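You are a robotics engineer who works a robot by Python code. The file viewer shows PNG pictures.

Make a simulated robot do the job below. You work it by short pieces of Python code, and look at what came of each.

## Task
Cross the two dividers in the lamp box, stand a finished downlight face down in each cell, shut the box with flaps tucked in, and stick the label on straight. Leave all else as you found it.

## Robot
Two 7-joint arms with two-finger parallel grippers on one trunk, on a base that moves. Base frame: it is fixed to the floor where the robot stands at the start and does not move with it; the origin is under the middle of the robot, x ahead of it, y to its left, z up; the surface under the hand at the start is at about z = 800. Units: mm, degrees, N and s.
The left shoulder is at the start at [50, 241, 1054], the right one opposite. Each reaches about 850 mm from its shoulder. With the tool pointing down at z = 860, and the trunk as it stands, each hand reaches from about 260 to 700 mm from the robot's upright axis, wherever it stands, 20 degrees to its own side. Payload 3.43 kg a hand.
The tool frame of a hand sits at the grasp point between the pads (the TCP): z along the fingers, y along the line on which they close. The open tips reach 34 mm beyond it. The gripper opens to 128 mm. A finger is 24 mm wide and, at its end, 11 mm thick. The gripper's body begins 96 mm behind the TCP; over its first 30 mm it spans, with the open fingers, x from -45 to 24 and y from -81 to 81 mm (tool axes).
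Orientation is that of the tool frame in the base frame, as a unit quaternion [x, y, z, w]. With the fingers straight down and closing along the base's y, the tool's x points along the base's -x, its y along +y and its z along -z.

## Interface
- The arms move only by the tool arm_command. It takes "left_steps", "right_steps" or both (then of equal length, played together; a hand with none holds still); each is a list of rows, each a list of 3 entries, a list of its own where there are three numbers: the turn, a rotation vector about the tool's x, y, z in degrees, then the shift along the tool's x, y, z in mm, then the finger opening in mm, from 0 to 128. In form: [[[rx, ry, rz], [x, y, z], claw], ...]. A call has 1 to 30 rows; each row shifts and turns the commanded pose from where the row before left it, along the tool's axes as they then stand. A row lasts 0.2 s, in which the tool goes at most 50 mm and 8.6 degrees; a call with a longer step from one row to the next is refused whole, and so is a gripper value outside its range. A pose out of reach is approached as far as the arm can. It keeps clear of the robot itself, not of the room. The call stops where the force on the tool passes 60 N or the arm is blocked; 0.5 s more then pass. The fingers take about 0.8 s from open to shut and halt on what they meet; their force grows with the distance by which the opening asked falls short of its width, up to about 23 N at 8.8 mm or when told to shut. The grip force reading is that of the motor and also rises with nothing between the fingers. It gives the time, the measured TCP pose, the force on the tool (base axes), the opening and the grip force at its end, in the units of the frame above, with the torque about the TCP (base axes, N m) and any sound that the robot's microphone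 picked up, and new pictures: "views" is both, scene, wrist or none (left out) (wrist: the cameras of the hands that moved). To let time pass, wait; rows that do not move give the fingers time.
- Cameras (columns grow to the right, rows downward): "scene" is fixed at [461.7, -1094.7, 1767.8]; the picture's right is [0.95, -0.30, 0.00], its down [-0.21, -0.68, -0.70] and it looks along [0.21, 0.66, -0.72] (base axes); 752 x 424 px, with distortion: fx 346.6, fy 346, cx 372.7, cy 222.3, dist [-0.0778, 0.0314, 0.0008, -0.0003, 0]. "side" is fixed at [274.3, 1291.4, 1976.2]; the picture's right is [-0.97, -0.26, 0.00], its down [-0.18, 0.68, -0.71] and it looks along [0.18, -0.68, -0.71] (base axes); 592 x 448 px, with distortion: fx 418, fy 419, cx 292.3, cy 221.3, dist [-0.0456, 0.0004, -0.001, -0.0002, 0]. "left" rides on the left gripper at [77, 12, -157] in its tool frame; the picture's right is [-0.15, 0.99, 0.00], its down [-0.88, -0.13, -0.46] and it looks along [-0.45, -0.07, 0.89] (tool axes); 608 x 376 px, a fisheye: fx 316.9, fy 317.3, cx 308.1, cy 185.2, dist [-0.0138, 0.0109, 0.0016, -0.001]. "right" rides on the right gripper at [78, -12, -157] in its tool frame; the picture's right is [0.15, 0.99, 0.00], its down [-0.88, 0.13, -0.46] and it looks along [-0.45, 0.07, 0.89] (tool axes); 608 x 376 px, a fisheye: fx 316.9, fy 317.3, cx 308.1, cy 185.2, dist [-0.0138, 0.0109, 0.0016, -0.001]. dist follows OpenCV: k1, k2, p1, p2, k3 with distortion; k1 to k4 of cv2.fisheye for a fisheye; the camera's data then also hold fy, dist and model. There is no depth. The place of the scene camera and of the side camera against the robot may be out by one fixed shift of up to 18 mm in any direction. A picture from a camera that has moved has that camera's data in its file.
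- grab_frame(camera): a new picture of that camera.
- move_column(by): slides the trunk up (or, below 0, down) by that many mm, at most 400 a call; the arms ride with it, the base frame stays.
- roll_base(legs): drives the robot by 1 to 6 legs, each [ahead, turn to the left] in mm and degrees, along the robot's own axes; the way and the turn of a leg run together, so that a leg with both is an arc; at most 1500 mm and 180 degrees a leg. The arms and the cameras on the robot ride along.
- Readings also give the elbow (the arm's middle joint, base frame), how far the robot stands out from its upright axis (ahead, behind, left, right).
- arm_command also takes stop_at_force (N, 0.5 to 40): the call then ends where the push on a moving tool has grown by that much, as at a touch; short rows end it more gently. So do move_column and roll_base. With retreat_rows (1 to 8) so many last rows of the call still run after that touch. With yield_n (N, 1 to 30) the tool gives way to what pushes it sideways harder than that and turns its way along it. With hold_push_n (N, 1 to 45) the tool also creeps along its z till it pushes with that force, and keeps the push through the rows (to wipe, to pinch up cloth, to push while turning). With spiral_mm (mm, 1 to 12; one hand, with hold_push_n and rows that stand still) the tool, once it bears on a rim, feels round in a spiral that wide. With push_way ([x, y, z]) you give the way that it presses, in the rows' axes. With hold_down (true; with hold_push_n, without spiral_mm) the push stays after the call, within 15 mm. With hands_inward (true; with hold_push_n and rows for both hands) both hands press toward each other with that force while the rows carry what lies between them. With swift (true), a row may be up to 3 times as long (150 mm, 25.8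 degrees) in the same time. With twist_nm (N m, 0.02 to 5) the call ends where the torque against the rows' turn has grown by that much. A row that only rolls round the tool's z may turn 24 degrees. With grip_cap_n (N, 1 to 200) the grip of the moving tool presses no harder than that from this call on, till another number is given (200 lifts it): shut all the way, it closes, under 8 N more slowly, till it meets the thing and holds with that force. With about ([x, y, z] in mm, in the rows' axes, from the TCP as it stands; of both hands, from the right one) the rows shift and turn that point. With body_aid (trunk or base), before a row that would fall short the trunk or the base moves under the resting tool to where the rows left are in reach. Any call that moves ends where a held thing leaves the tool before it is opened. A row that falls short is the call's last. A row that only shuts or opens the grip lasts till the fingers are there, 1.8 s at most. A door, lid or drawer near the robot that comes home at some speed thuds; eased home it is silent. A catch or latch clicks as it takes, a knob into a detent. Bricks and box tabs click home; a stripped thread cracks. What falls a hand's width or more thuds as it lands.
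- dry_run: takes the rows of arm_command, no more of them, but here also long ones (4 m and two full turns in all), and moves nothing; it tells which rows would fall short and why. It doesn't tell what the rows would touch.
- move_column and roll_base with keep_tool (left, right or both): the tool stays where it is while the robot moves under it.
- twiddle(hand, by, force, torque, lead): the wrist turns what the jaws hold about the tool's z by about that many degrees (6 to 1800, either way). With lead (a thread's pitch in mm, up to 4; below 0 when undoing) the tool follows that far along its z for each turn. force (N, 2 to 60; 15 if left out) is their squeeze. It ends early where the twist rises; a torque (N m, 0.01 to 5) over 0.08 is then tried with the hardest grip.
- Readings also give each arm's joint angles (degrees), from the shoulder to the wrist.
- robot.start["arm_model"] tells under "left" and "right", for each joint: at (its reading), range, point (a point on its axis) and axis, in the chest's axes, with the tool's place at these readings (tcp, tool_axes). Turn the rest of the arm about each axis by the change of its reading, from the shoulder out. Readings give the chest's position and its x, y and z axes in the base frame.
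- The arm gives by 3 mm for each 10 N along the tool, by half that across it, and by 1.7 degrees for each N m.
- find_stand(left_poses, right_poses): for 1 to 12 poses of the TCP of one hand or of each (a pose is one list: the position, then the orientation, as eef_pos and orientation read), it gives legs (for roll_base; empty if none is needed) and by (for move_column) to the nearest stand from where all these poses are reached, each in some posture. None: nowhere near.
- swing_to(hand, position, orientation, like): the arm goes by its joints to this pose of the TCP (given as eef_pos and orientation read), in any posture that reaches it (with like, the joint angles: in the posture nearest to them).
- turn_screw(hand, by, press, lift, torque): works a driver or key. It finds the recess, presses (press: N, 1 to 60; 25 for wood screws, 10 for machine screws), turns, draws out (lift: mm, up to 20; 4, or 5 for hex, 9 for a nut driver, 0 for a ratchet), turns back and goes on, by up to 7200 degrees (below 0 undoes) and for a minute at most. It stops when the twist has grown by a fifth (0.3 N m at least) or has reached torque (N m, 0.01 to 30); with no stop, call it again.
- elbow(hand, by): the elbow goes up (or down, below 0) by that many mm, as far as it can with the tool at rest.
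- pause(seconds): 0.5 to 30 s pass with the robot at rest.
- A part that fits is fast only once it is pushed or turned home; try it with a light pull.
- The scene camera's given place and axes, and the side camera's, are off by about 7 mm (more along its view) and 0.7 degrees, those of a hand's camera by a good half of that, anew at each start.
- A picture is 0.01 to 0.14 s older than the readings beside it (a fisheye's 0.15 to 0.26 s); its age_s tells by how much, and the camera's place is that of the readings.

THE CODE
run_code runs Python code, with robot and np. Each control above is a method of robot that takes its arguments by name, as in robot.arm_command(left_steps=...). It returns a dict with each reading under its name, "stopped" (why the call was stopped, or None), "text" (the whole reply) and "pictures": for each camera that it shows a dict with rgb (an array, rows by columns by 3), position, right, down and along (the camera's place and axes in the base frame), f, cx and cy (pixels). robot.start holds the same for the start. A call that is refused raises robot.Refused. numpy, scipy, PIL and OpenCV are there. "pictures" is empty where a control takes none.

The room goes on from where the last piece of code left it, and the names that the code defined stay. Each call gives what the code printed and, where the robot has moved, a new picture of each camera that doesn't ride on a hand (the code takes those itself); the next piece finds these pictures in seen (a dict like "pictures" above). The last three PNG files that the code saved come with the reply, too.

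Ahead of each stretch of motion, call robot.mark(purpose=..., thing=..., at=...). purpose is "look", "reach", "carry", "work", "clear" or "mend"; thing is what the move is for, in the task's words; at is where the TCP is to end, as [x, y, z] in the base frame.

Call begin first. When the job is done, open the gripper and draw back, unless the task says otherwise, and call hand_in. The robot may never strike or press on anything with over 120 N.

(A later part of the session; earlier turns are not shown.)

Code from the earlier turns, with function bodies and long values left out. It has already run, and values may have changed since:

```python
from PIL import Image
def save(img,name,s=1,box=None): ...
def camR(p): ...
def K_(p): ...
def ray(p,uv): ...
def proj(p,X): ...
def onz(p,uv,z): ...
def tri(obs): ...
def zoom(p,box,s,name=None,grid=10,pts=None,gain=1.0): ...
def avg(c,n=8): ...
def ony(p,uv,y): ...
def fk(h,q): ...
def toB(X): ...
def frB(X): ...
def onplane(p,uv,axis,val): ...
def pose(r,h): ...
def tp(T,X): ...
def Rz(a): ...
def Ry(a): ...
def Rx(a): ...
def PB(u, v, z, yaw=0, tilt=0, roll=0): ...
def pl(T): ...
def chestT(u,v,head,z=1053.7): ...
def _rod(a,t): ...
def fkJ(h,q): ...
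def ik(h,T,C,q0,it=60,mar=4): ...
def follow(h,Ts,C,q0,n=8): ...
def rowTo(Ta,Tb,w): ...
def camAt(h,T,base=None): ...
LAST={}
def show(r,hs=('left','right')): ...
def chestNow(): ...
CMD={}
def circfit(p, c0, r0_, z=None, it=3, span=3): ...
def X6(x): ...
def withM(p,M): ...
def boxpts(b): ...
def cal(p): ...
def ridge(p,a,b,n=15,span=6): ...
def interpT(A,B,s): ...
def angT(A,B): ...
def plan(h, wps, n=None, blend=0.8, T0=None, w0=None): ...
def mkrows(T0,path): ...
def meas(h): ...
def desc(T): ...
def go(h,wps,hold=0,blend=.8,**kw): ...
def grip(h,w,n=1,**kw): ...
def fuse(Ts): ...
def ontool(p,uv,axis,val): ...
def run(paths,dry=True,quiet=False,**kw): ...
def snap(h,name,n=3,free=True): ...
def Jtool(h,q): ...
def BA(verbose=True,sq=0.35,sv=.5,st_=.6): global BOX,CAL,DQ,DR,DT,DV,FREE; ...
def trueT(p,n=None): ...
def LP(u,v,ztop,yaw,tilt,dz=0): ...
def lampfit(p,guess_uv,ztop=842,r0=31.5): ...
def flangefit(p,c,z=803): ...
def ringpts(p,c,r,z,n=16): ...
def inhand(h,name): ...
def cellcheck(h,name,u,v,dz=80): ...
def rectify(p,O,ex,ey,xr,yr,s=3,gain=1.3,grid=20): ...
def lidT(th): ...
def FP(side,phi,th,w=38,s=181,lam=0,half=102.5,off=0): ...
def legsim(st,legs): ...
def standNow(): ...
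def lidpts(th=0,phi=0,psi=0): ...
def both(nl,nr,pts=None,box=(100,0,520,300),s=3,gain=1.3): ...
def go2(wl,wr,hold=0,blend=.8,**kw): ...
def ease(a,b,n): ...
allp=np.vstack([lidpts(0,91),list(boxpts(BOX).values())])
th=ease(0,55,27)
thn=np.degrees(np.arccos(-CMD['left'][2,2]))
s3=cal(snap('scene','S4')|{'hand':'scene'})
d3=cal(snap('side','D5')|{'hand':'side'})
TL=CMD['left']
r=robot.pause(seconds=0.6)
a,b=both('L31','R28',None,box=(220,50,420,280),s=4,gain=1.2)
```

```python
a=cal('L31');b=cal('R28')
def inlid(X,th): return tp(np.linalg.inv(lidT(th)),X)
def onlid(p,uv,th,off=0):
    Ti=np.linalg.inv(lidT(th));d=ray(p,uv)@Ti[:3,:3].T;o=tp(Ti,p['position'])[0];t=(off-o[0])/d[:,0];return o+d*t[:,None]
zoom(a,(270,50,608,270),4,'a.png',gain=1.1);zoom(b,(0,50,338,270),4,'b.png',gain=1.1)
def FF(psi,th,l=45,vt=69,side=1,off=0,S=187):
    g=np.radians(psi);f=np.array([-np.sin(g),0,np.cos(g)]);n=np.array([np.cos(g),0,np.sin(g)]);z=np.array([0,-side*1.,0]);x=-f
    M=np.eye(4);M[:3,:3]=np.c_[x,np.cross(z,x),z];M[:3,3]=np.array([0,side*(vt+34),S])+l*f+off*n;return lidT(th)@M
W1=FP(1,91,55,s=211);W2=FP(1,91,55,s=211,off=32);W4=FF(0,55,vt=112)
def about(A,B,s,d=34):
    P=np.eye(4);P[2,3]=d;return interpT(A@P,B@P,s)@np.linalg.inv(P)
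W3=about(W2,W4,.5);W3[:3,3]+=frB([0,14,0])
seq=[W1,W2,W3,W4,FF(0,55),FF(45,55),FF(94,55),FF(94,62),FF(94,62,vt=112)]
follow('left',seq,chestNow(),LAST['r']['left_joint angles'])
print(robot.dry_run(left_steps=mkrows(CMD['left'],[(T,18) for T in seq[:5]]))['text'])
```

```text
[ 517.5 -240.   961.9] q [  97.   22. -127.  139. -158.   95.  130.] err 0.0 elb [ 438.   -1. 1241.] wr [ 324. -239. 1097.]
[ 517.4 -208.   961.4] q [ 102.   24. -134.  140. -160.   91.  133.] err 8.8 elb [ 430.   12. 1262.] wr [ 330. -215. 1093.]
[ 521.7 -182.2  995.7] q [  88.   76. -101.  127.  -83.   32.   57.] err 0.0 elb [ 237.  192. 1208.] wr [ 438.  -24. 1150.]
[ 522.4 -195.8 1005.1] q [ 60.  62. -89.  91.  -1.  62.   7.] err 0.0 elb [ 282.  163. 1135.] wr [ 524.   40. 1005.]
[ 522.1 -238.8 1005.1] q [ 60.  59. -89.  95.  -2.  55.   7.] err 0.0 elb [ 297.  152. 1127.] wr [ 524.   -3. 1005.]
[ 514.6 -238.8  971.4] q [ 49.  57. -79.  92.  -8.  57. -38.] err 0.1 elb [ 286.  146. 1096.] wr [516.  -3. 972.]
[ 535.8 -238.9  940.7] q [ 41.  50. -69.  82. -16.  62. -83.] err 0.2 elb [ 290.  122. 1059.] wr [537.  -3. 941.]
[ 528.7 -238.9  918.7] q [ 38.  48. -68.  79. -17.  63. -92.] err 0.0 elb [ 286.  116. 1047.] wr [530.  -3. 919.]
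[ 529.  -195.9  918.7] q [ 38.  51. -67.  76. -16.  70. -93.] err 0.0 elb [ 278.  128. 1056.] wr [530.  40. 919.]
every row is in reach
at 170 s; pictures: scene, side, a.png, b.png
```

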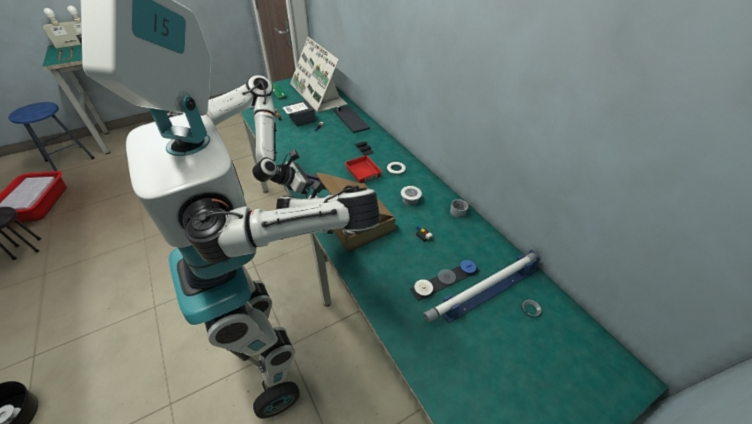

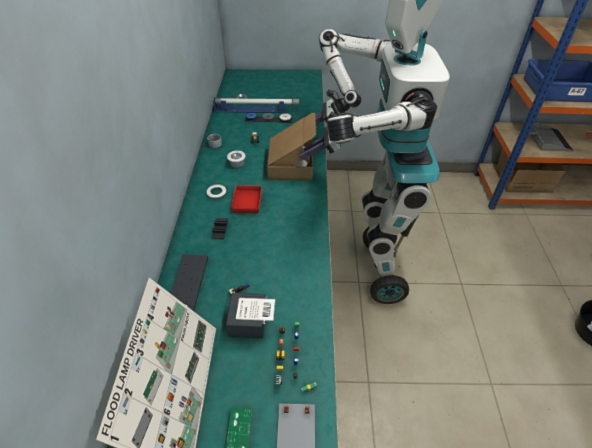

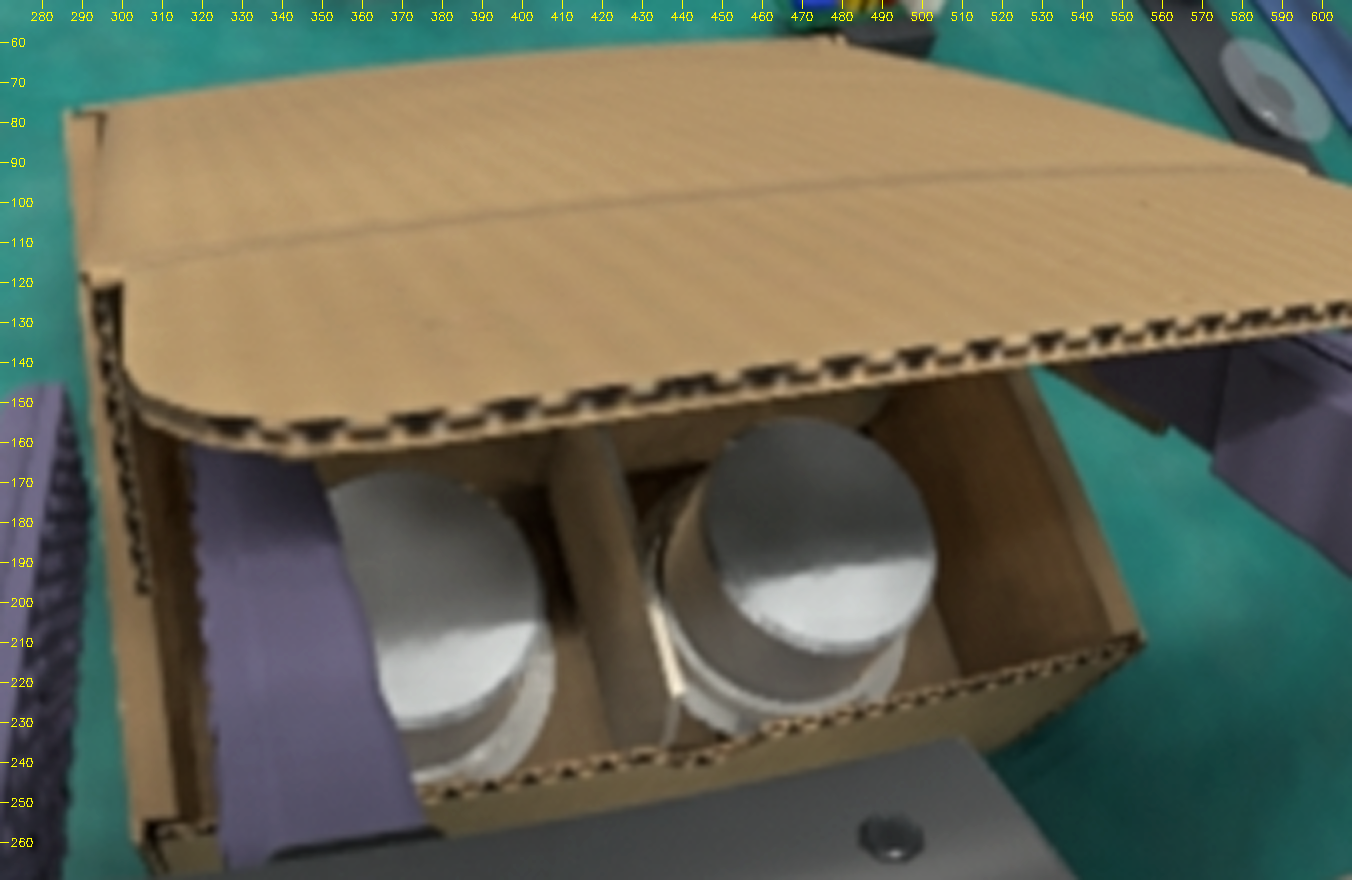

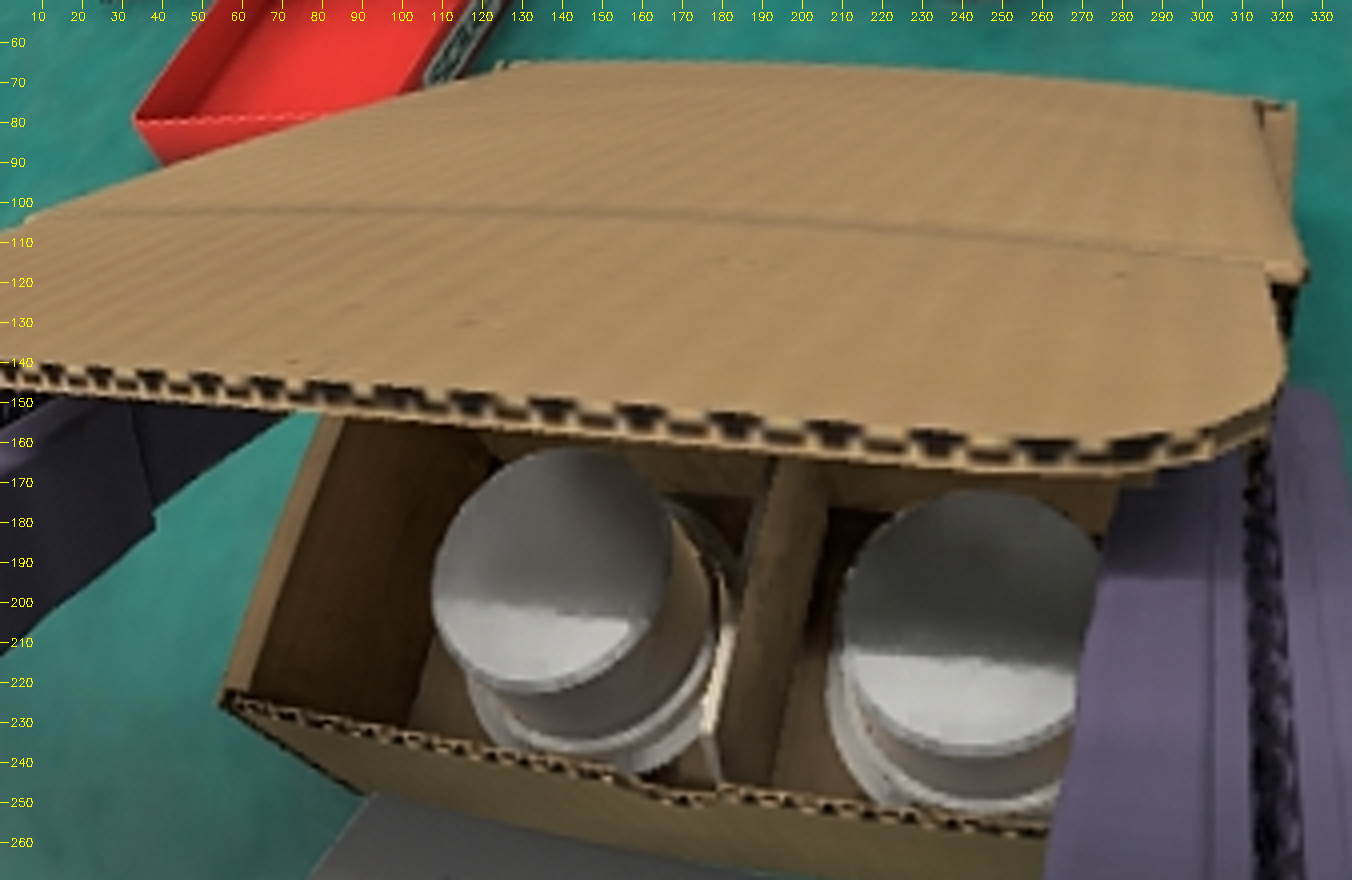

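```python
for k,ua,ub in[('lid corner L',(290,117.5),(6,104.3)),('lid corner R',(596.5,91.7),(326.3,116)),('FLt',(302.5,260),(54,225.5)),('BLt',(285.5,77.3),(123,65)),('BRt',(481.5,58.5),(324,75))]:
    X,e=tri([(a,ua),(b,ub)]);print(k,toB(X),inlid(X,55),e)
print('FRt',toB(onz(a,[(556,210.5)],870)))
print('crease',onlid(a,[(300,116.3),(400,102.5)],55,1.5),onlid(b,[(316,115),(200,105)],55,1.5))
print('tip edge',onlid(a,[(350,154.3),(450,142.3)],55,1.5),onlid(b,[(260,158.5),(160,150.3)],55,1.5))
print('side flap corner',tp(np.linalg.inv(lidT(55)),tri([(a,(305.5,197.5)),(b,(44,168))])[0]))
```

```text
lid corner L [ 560.  -239.7  980.8] [[  1.8 102.4 187. ]] [array([0.1, 0.9]), array([ 0. , -0.7])]
lid corner R [ 561.9 -446.4  981. ] [[   3.8 -104.3  184.5]] [array([0.1, 0.7]), array([ 0.1, -1. ])]
FLt [ 517.8 -227.8  867.8] [[-114.9  114.   156.8]] [array([0.1, 0.8]), array([ 0.1, -0.7])]
BLt [ 711.7 -226.5  870.8] [[ -1.3 116.5  -0.3]] [array([0. , 0.3]), array([ 0. , -0.3])]
BRt [ 714.1 -456.8  870.7] [[   0.9 -113.8   -3.5]] [array([0.1, 0.8]), array([ 0.1, -0.9])]
FRt [[ 520.6 -457.6  870. ]]
crease [[  1.5  97.5 184.4]
 [  1.5  44.7 180.4]] [[  1.5 -99.8 177.9]
 [  1.5 -41.2 180.2]]
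tip edge [[  1.5  79.9 242.6]
 [  1.5  43.9 242.5]] [[  1.5 -80.4 240.2]
 [  1.5 -47.  241.6]]
side flap corner [[-58.2 103.6 159.9]]
at 170 s; pictures: none, as the robot has not moved
```

```python
BYAW=0.6;HIN=np.array([711.3,-342.0,872.]);SL=185.5
def handpts(w):
    P_=[]
    for sg in(-1,1):
        for z in np.arange(-96,35,6.5):
            t=11.5 if z>-10 else 17.5
            for x in(-12,-6,0,6,12):
                for y in(0,t/2,t):P_.append((x,sg*(w/2+y),z))
    for z in(-96,-111,-126,-160,-200):
        for x in(-45,-20,0,24):
            for y in np.linspace(-81,81,13):P_.append((x,y if z>-170 else y*.55,z))
    for x in(60,100):
        for y in(-35,0,35):
            for z in(-145,-185):P_.append((x,y,z))
    return np.array(P_,float)
def sdbox(P_,lo,hi):
    d=np.maximum(np.array(lo)-P_,P_-np.array(hi));return np.linalg.norm(np.maximum(d,0),axis=1)+np.minimum(d.max(1),0)
def clear(T,w,th,psi):
    W=tp(T,handpts(w));Lp=inlid(W,th);B=inlid(W,0);o={}
    o['lid']=sdbox(Lp,[-1.5,-104,0],[1.5,104,SL]).min()
    g=np.radians(psi);Q=Lp-[0,0,SL];F=np.c_[Q[:,0]*np.cos(g)+Q[:,2]*np.sin(g),Q[:,1],-Q[:,0]*np.sin(g)+Q[:,2]*np.cos(g)]
    o['front']=sdbox(F,[-1.5,-98,0],[1.5,98,62]).min()
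    S=Lp.copy();S[:,1]=np.abs(S[:,1]);o['side']=np.maximum(sdbox(S,[-59,101,0],[0,104,181]),(S[:,2]-181-0.356*S[:,0])*.94).min()
    o['box']=sdbox(B,[-193,-114.5,-72],[2,114.5,-2]).min();o['table']=W[:,2].min()-801
    return o
def clearpath(path,th,psi):
    res=[clear(T,w,th,psi) for T,w in path];return {k:(round(min(r[k] for r in res),1),int(np.argmin([r[k] for r in res]))) for k in res[0]}
T0=CMD['left'];W1=T0@X6([0,0,-29,0,0,0]);W4=FF(0,55,l=44,vt=112,S=SL)
W2=about(W1,W4,.1);W2[:3,3]+=frB([0,32,0])
W3=about(W1,W4,.5);W3[:3,3]+=frB([0,36,0])
wl=[(W1,18,10),(W2,18,16),(W3,20,30),(W4,22,30)]
pL=plan('left',wl,blend=.6);print(len(pL),clearpath(pL,55,0))
print(robot.dry_run(left_steps=mkrows(CMD['left'],pL))['text'])
```

```text
22 {'lid': (np.float64(19.0), 4), 'front': (np.float64(15.6), 4), 'side': (np.float64(2.6), 3), 'box': (np.float64(47.7), 0), 'table': (np.float64(116.5), 0)}
every row is in reach
at 170 s; pictures: scene, side
```

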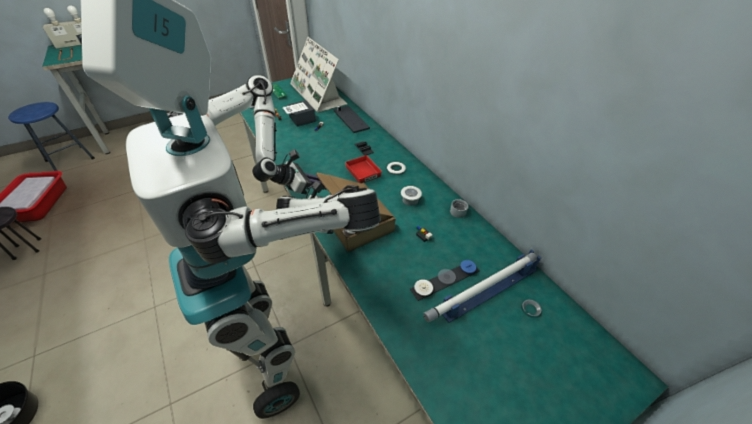

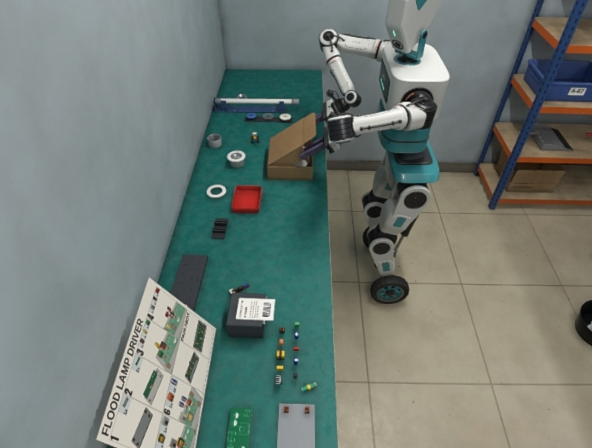

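```python
W1=T0@X6([0,0,-33,0,0,0])
W2=about(W1,W4,.1);W2[:3,3]+=frB([0,32,0])
W3=about(W1,W4,.5);W3[:3,3]+=frB([0,36,0])
wl=[(W1,18,10),(W2,18,16),(W3,20,30),(W4,22,30)]
pL=plan('left',wl,blend=.6);print(len(pL),clearpath(pL,55,0))
robot.mark(purpose='reach',thing='front flap of the lamp box',at=pl(FF(0,55,l=44,S=SL))[:3])
r=run({'left':pL+[pL[-1]]*2})
def lidpts(th=0,phi=91,psi=0):
    P_=[]
    for sd in(1,-1):
        f=np.radians(phi);d=np.array([-np.sin(f),sd*np.cos(f),0])
        for w,s in((0,0),(59,83),(59,160),(0,181)):P_.append(np.array([0,sd*102.5,s])+w*d)
        g=np.radians(psi)
        for y,l in((97,0),(97,42),(78,62)):P_.append(np.array([-l*np.sin(g),sd*y,SL+l*np.cos(g)]))
    return tp(lidT(th),P_)
a=cal(snap('left','L32'));zoom(a,(100,0,520,300),3,'a.png',grid=20,gain=1.2,pts=proj(a,lidpts(55)))
```

```text
23 {'lid': (np.float64(19.4), 5), 'front': (np.float64(15.9), 20), 'side': (np.float64(4.4), 3), 'box': (np.float64(47.6), 0), 'table': (np.float64(116.4), 0)}
DRY: left hand would fall short: row 7 (row 7: joint 4 at its end (1 is at the shoulder); short by 11.0 mm and 6.0 degrees; another posture of the arm reaches the last pose; with body_aid the robot looks for a place from which the rows are in reach)
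at 170 s; pictures: scene, side, a.png
```

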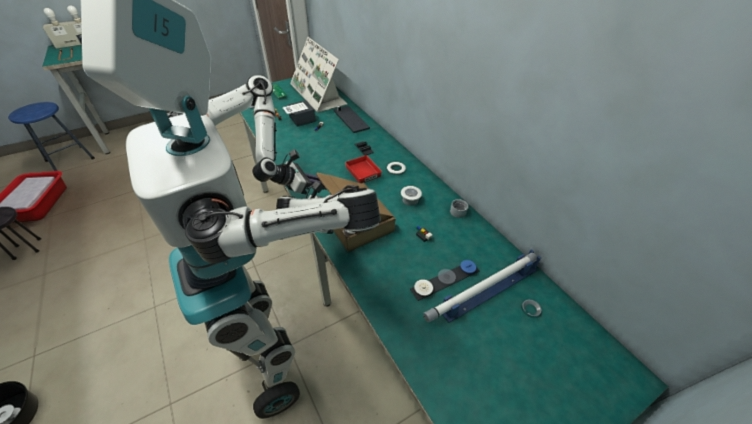

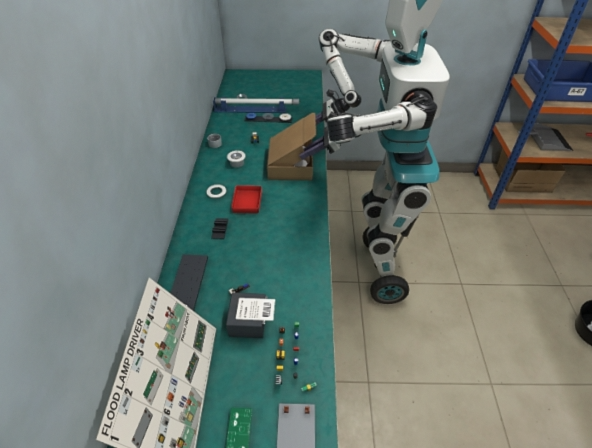

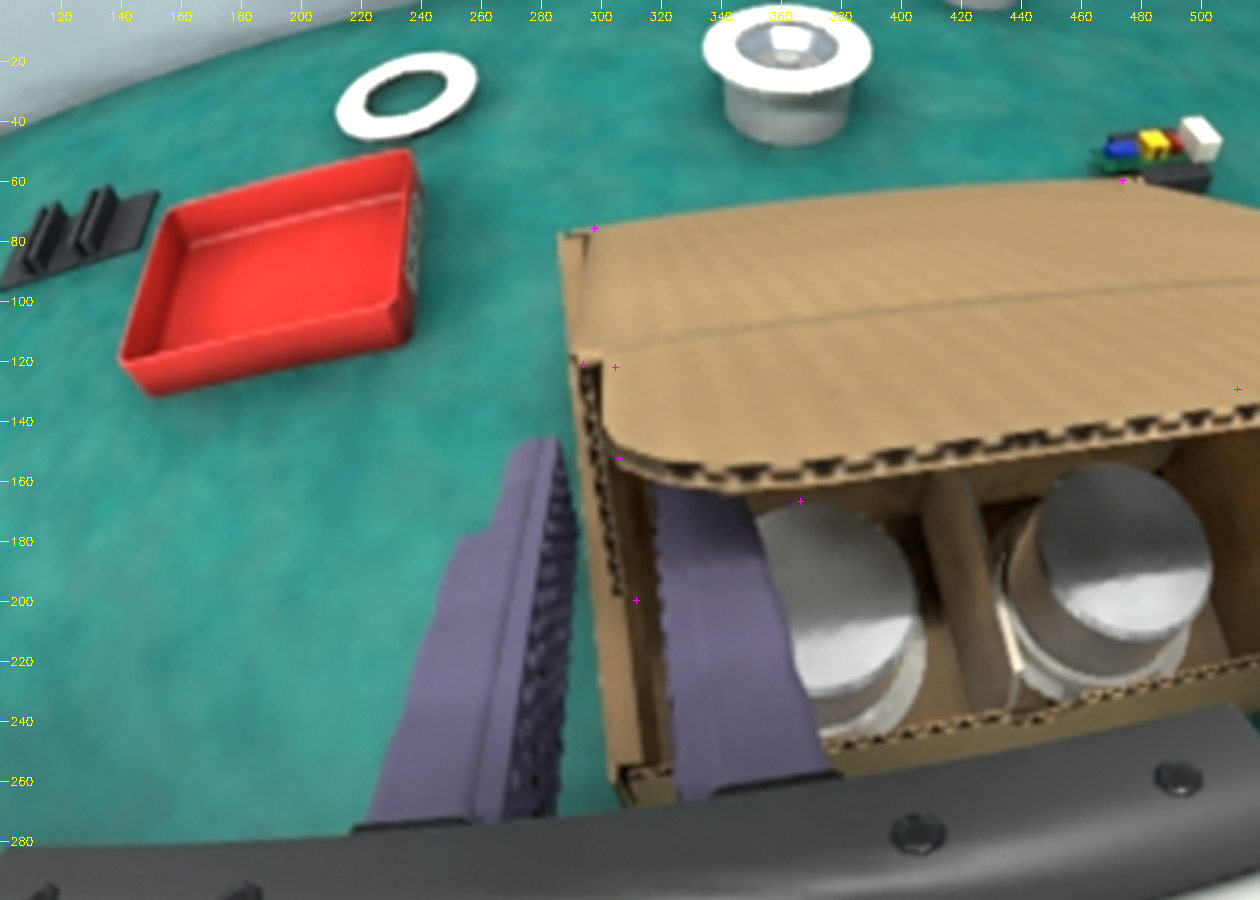

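```python
BYAW=0.4
W4=FF(0,55,l=44,vt=112,S=SL)
def tipPose(tip,R):
    T=np.eye(4);T[:3,:3]=R;T[:3,3]=frB(tip)-34*R[:,2];return T
def tipOf(T): return toB(T[:3,3]+34*T[:3,2])
W1=T0@X6([0,0,-32,0,0,0]);t1=tipOf(W1);print(t1,tipOf(W4))
W2=tipPose(t1+[0,36,0],(W1@X6([0,0,0,0,0,0]))[:3,:3]@Ry(8))
W2b=tipPose(t1+[2,46,14],about(W1@X6([0,0,0,0,28,0]),W4,.15)[:3,:3])
W3=tipPose((t1+tipOf(W4))/2+[0,30,14],about(W2b,W4,.5)[:3,:3])
print(desc(W2),desc(W2b),desc(W3),sep='\n')
wl=[(W1,18,10),(W2,18,16),(W2b,18,20),(W3,20,30),(W4,22,30)]
pL=plan('left',wl,blend=.6);print(len(pL),clearpath(pL,55,0))
follow('left',[w[0] for w in wl],chestNow(),LAST['r']['left_joint angles'])
print(robot.dry_run(left_steps=mkrows(CMD['left'],pL))['text'])
```

```text
[ 543.7 -240.1  943.5] [ 522.5 -231.3 1003.6]
uvz [ 513.4 -204.   959. ] x [0.454, 0.015, 0.891] z [0.891, -0.003, -0.454]
uvz [ 514.  -188.6  968.6] x [0.357, 0.226, 0.906] z [0.931, -0.163, -0.326]
uvz [ 516.7 -181.1 1004.3] x [0.873, 0.442, 0.206] z [0.483, -0.725, -0.491]
26 {'lid': (np.float64(23.4), 4), 'front': (np.float64(15.9), 23), 'side': (np.float64(4.5), 3), 'box': (np.float64(47.6), 0), 'table': (np.float64(116.5), 0)}
[ 515.9 -240.   963. ] q [  97.   22. -127.  139. -158.   96.  130.] err 0.0 elb [ 438.   -1. 1241.] wr [ 323. -239. 1098.]
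[ 513.4 -204.   959. ] q [ 105.   10. -143.  140. -160.  100.  149.] err 12.5 elb [ 447.  -59. 1280.] wr [ 307. -221. 1070.]
[ 514.  -188.6  968.6] q [ 106.    7. -143.  140. -160.  104.  163.] err 53.1 elb [ 448.  -72. 1283.] wr [ 303. -226. 1069.]
[ 516.7 -181.1 1004.3] q [   2.   20.   11.  131. -111.   86.   42.] err 0.0 elb [174.   4. 926.] wr [ 403.  -10. 1120.]
[ 522.3 -197.3 1003.6] q [ 14.  14.  11.  92. -75. 101.  53.] err 0.0 elb [236. -24. 929.] wr [ 521.   39. 1004.]
left hand would fall short: row 7, 8, 9, 11, 12, 13, 14 (row 7: joint 3, 4, 5 at its end (1 is at the shoulder); short by 10.0 mm and 6.0 degrees; another posture of the arm reaches the last pose; with body_aid the robot looks for a place from which the rows are in reach)
at 170 s; pictures: scene, side
```

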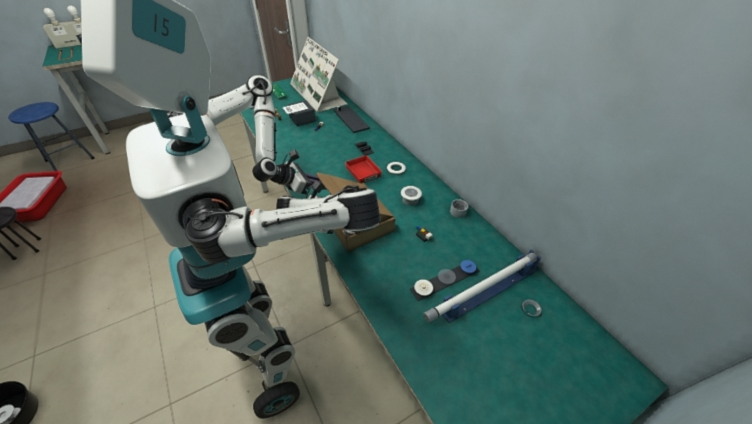

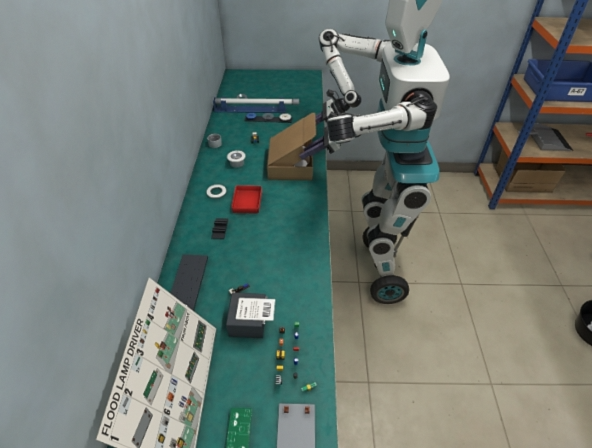

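```python
W2=tipPose(t1+[0,38,-2],W1[:3,:3]@Ry(-7))
W2b=tipPose(t1+[4,52,10],about(W1@X6([0,0,0,0,-30,0]),W4,.12)[:3,:3])
W3=tipPose((t1+tipOf(W4))/2+[0,30,14],about(W2b,W4,.5)[:3,:3])
print(desc(W2),desc(W2b),desc(W3),sep='\n')
wl=[(W1,18,10),(W2,18,16),(W2b,18,20),(W3,20,30),(W4,22,30)]
pL=plan('left',wl,blend=.6);print(len(pL),clearpath(pL,55,0))
follow('left',[w[0] for w in wl],chestNow(),LAST['r']['left_joint angles'])
print(robot.dry_run(left_steps=mkrows(CMD['left'],pL))['text'])
```

```text
uvz [ 518.4 -201.9  964.3] x [0.669, 0.013, 0.743] z [0.743, -0.007, -0.669]
uvz [ 536.3 -181.9  985. ] x [0.942, 0.097, 0.322] z [0.335, -0.183, -0.924]
uvz [ 530.7 -179.9 1009.6] x [0.963, 0.222, -0.154] z [0.071, -0.76, -0.646]
25 {'lid': (np.float64(23.4), 1), 'front': (np.float64(16.8), 23), 'side': (np.float64(3.9), 3), 'box': (np.float64(47.6), 0), 'table': (np.float64(116.4), 0)}
[ 515.9 -240.   963. ] q [  97.   22. -127.  139. -158.   96.  130.] err 0.0 elb [ 438.   -1. 1241.] wr [ 323. -239. 1098.]
[ 518.4 -201.9  964.3] q [  95.   36. -119.  140. -153.   88.  115.] err 7.7 elb [ 404.   69. 1229.] wr [ 350. -207. 1122.]
[ 536.3 -181.9  985. ] q [ 104.   53. -109.  126. -104.   63.   80.] err 0.0 elb [ 341.  133. 1260.] wr [ 457. -139. 1203.]
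[ 530.7 -179.9 1009.6] q [ 89.  68. -99. 109. -50.  50.  38.] err 0.0 elb [ 276.  177. 1210.] wr [ 514.   -1. 1162.]
[ 522.3 -197.3 1003.6] q [ 60.  63. -89.  92.  -1.  61.   6.] err 0.0 elb [ 281.  164. 1136.] wr [ 521.   39. 1004.]
every row is in reach
at 170 s; pictures: scene, side
```

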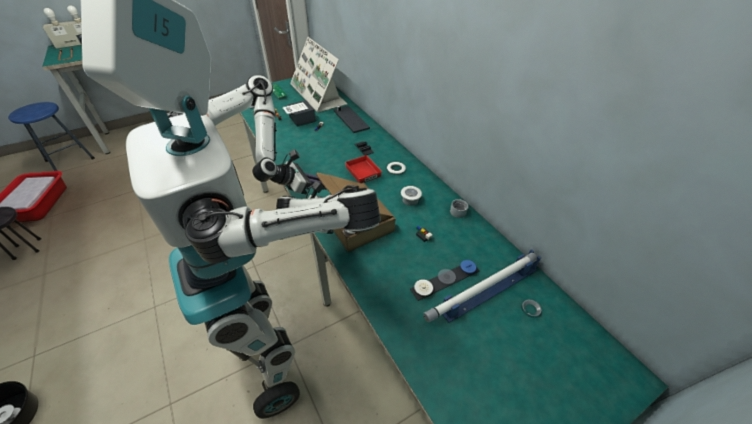

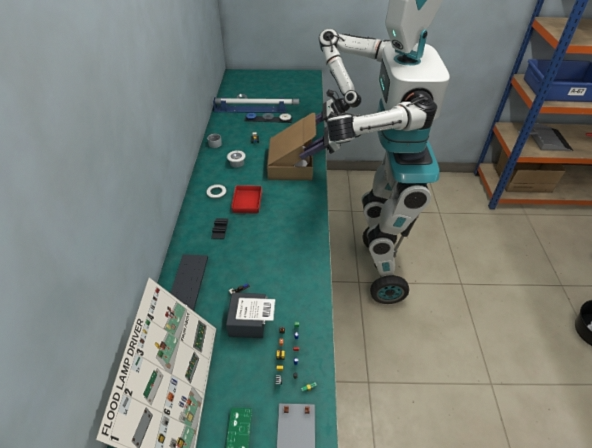

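```python
robot.mark(purpose='reach',thing='front flap of the lamp box',at=pl(FF(0,55,l=44,S=SL))[:3])
r=run({'left':pL+[pL[-1]]*2})
a=cal(snap('left','L32'));zoom(a,(100,0,520,300),3,'a.png',grid=20,gain=1.2,pts=proj(a,lidpts(55)))
```

```text
t 175.3 stopped None
left uvz [ 522.4 -198.7 1006.3] x [0.819, 0.005, -0.574] z [0.005, -1.0, -0.002] F [-1.2  0.8 -0.3] w 21.5 g 0.0 q [66.0, 63.0, -97.0, 93.0, 3.0, 61.0, 4.0]
  cmd uvz [ 522.3 -197.3 1003.6] x [0.819, 0.006, -0.574] z [0.007, -1.0, 0.0] 
  cam uvz [ 522.6 -198.3 1003.5] x [0.82, 0.007, -0.572] z [0.007, -1.0, -0.001] M [0.02, -0.02, 0.01]
at 175 s; pictures: scene, side, a.png
```

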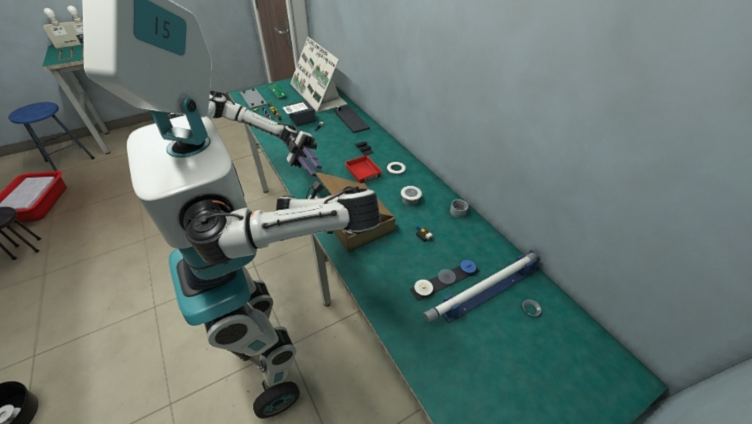

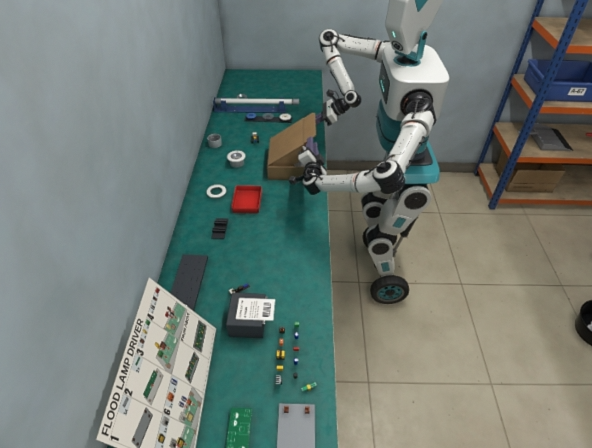

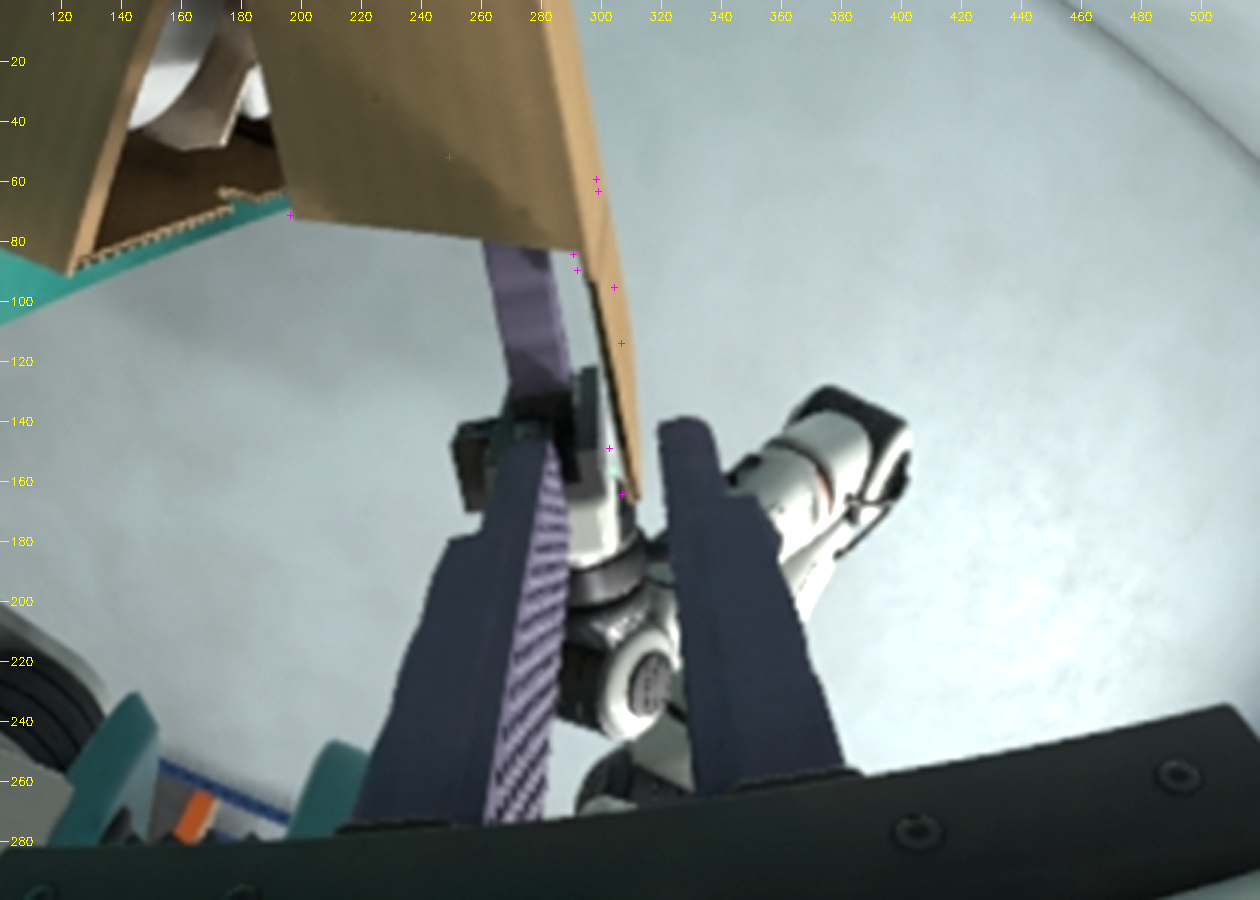

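```python
T=FF(0,54.4,l=44,S=SL)
r=go('left',[(T,14,14)],quiet=True)
r=run({'left':[(T,0)]*4},dry=False,grip_cap_n=7);print(toB(r['left_mean force']),toB(r['right_mean force']))
T0=CMD['right'];W1=T0@X6([0,0,-32,0,0,0]);t1=tipOf(W1)
W2=tipPose(t1+[0,-38,-2],W1[:3,:3]@Ry(-7))
Rpush=PB(0,0,0,180+BYAW,-28)[:3,:3]
W3=tipPose([505,-492,935],Rpush)
wr=[(W1,16,10),(W2,16,16),(W3,0,16)]
pR=plan('right',wr,blend=.6,w0=16);print(len(pR),clearpath(pR,54.5,0))
print(robot.dry_run(right_steps=mkrows(CMD['right'],pR))['text'])
a,b=both('L33','R29',None,box=(100,0,520,300),s=3,gain=1.2)
```

```text
t 178.6 stopped None
left uvz [ 523.3 -240.  1006.3] x [0.813, 0.005, -0.583] z [0.003, -1.0, -0.003] F [-0.1  1.2  0. ] w 2.3 g 7.8 q [66.0, 59.0, -96.0, 96.0, 3.0, 54.0, 5.0]
  cmd uvz [ 524.  -240.3 1005.6] x [0.813, 0.006, -0.582] z [0.007, -1.0, 0.0] 
  cam uvz [ 524.3 -241.3 1006.1] x [0.814, 0.003, -0.581] z [0.004, -1.0, 0.002] M [0.0, 0.02, -0.02]
[ 0.3  0.3 -0. ] [-2.2 -2.6  1.5]
10 {'lid': (np.float64(26.0), 0), 'front': (np.float64(22.9), 5), 'side': (np.float64(4.5), 0), 'box': (np.float64(47.5), 0), 'table': (np.float64(116.4), 0)}
every row is in reach
at 179 s; pictures: scene, side, a.png, b.png
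```

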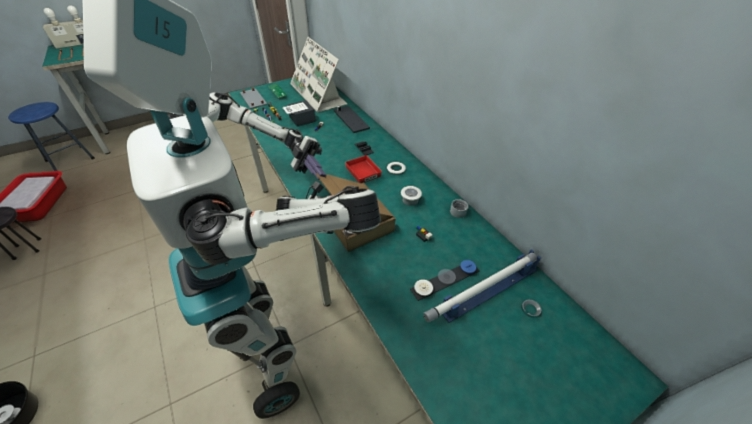

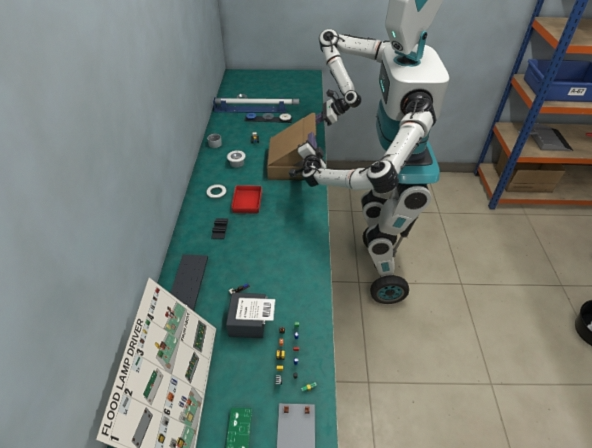

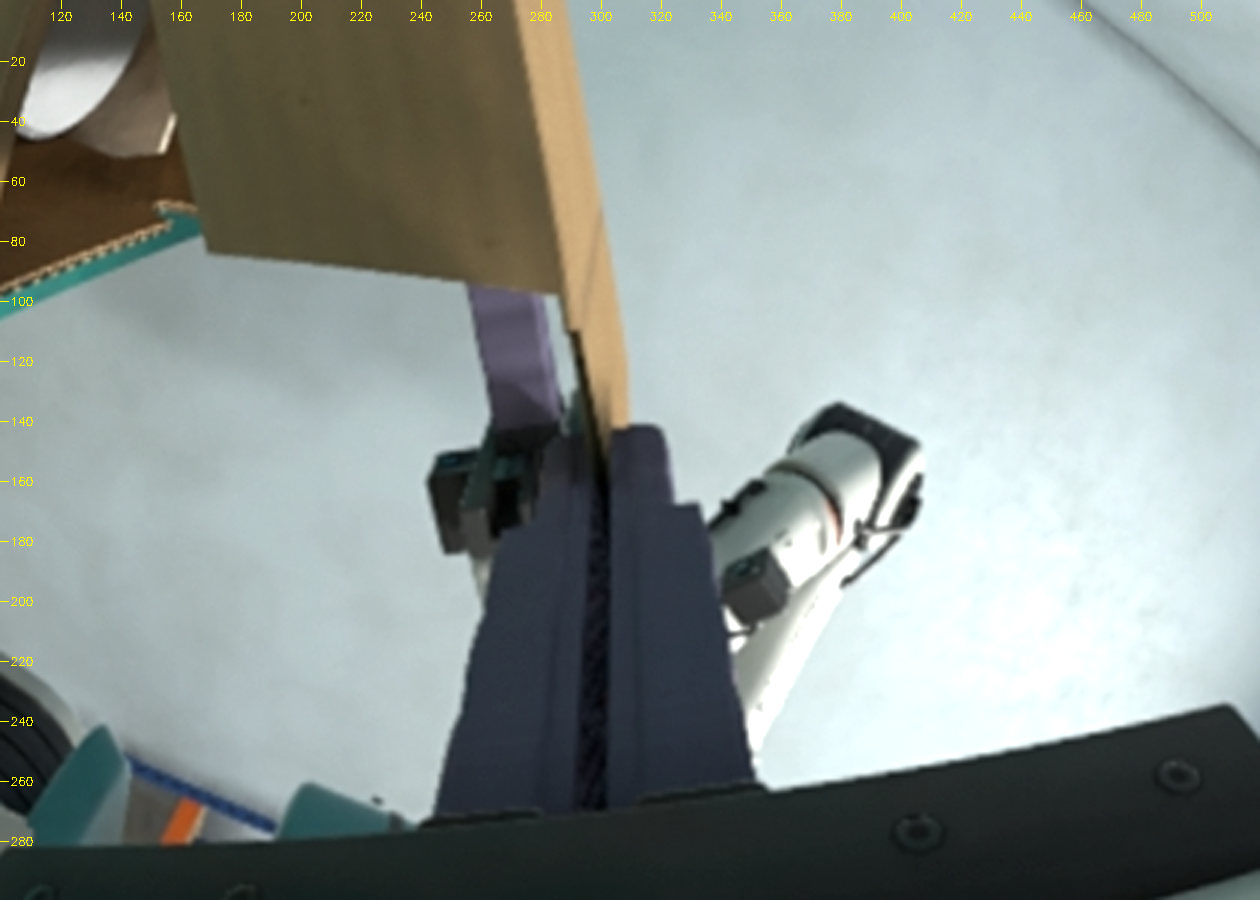

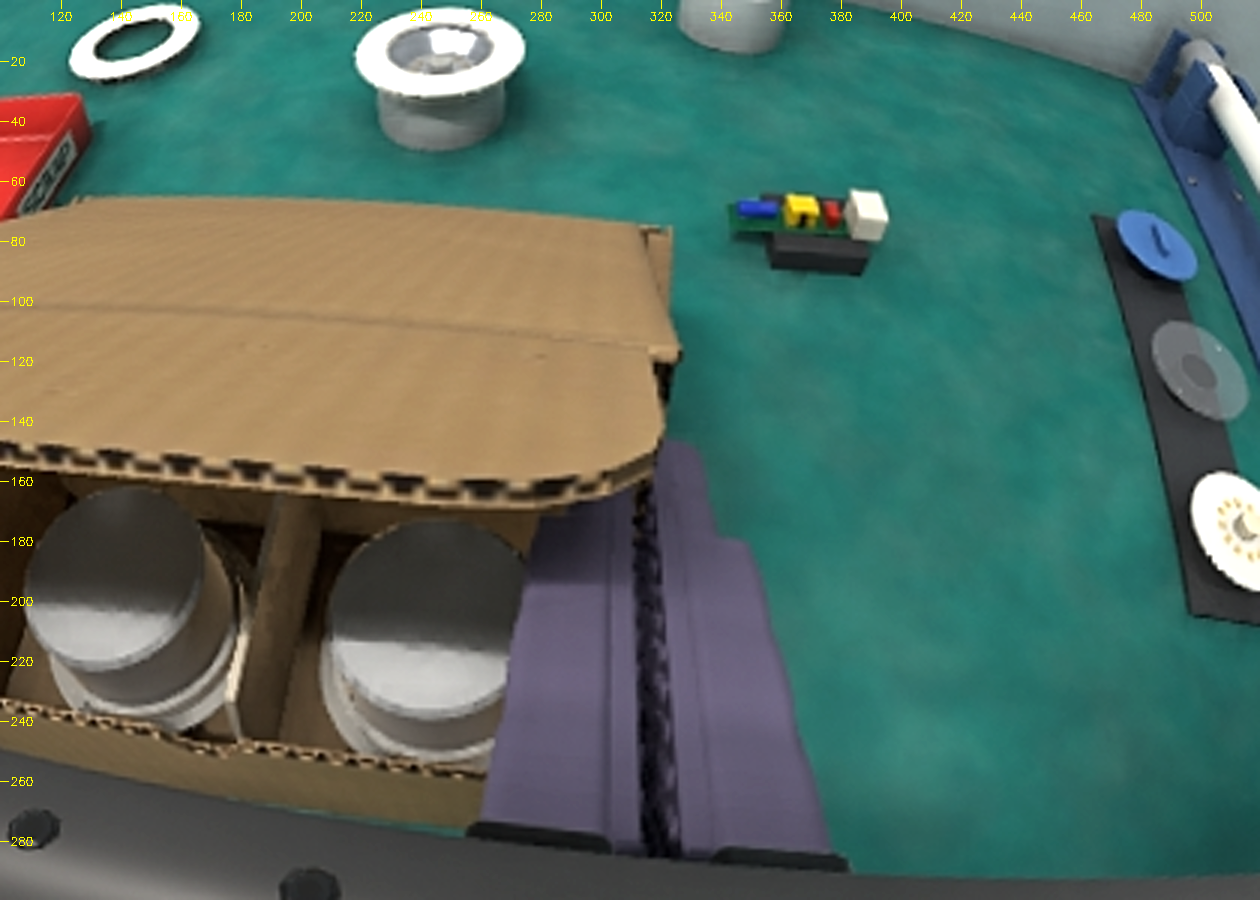

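```python
robot.mark(purpose='clear',thing='side flap of the lamp box',at=pl(W3)[:3])
T=CMD['right'];run({'right':[(T,8),(T,16)]},dry=False,quiet=True)
r=run({'right':pR+[pR[-1]]*3});print(toB(r['left_mean force']) if 'left_mean force' in r else r['left_force'],r['left_moment'])
a,b=both('L34','R30',lidpts(54.4),box=(100,0,520,300),s=3,gain=1.2)
print(ontool(a,[(290.5,110),(286,98)],2,103+0-104),ontool(a,[(168.5,84)],2,-1))
```

```text
t 182.7 stopped None
right uvz [ 490.8 -493.2  966.5] x [0.883, 0.006, 0.469] z [0.469, -0.001, -0.883] F [-0.2  0.1 -0.2] w 0.0 g 17.8 q [110.0, 41.0, -119.0, 140.0, -120.0, 74.0, 106.0]
  cmd uvz [ 489.  -492.1  965. ] x [0.883, 0.006, 0.469] z [0.469, 0.003, -0.883] 
  cam uvz [ 490.2 -492.6  965.6] x [0.884, 0.008, 0.468] z [0.468, -0.002, -0.884] M [0.01, -0.03, 0.03]
[0.3 0.1 0.7] [0.04, 0.05, 0.0]
[[42.5  0.2 -1. ]
 [49.  -0.9 -1. ]] [[ 69.2 -60.3  -1. ]]
at 183 s; pictures: scene, side, a.png, b.png
```

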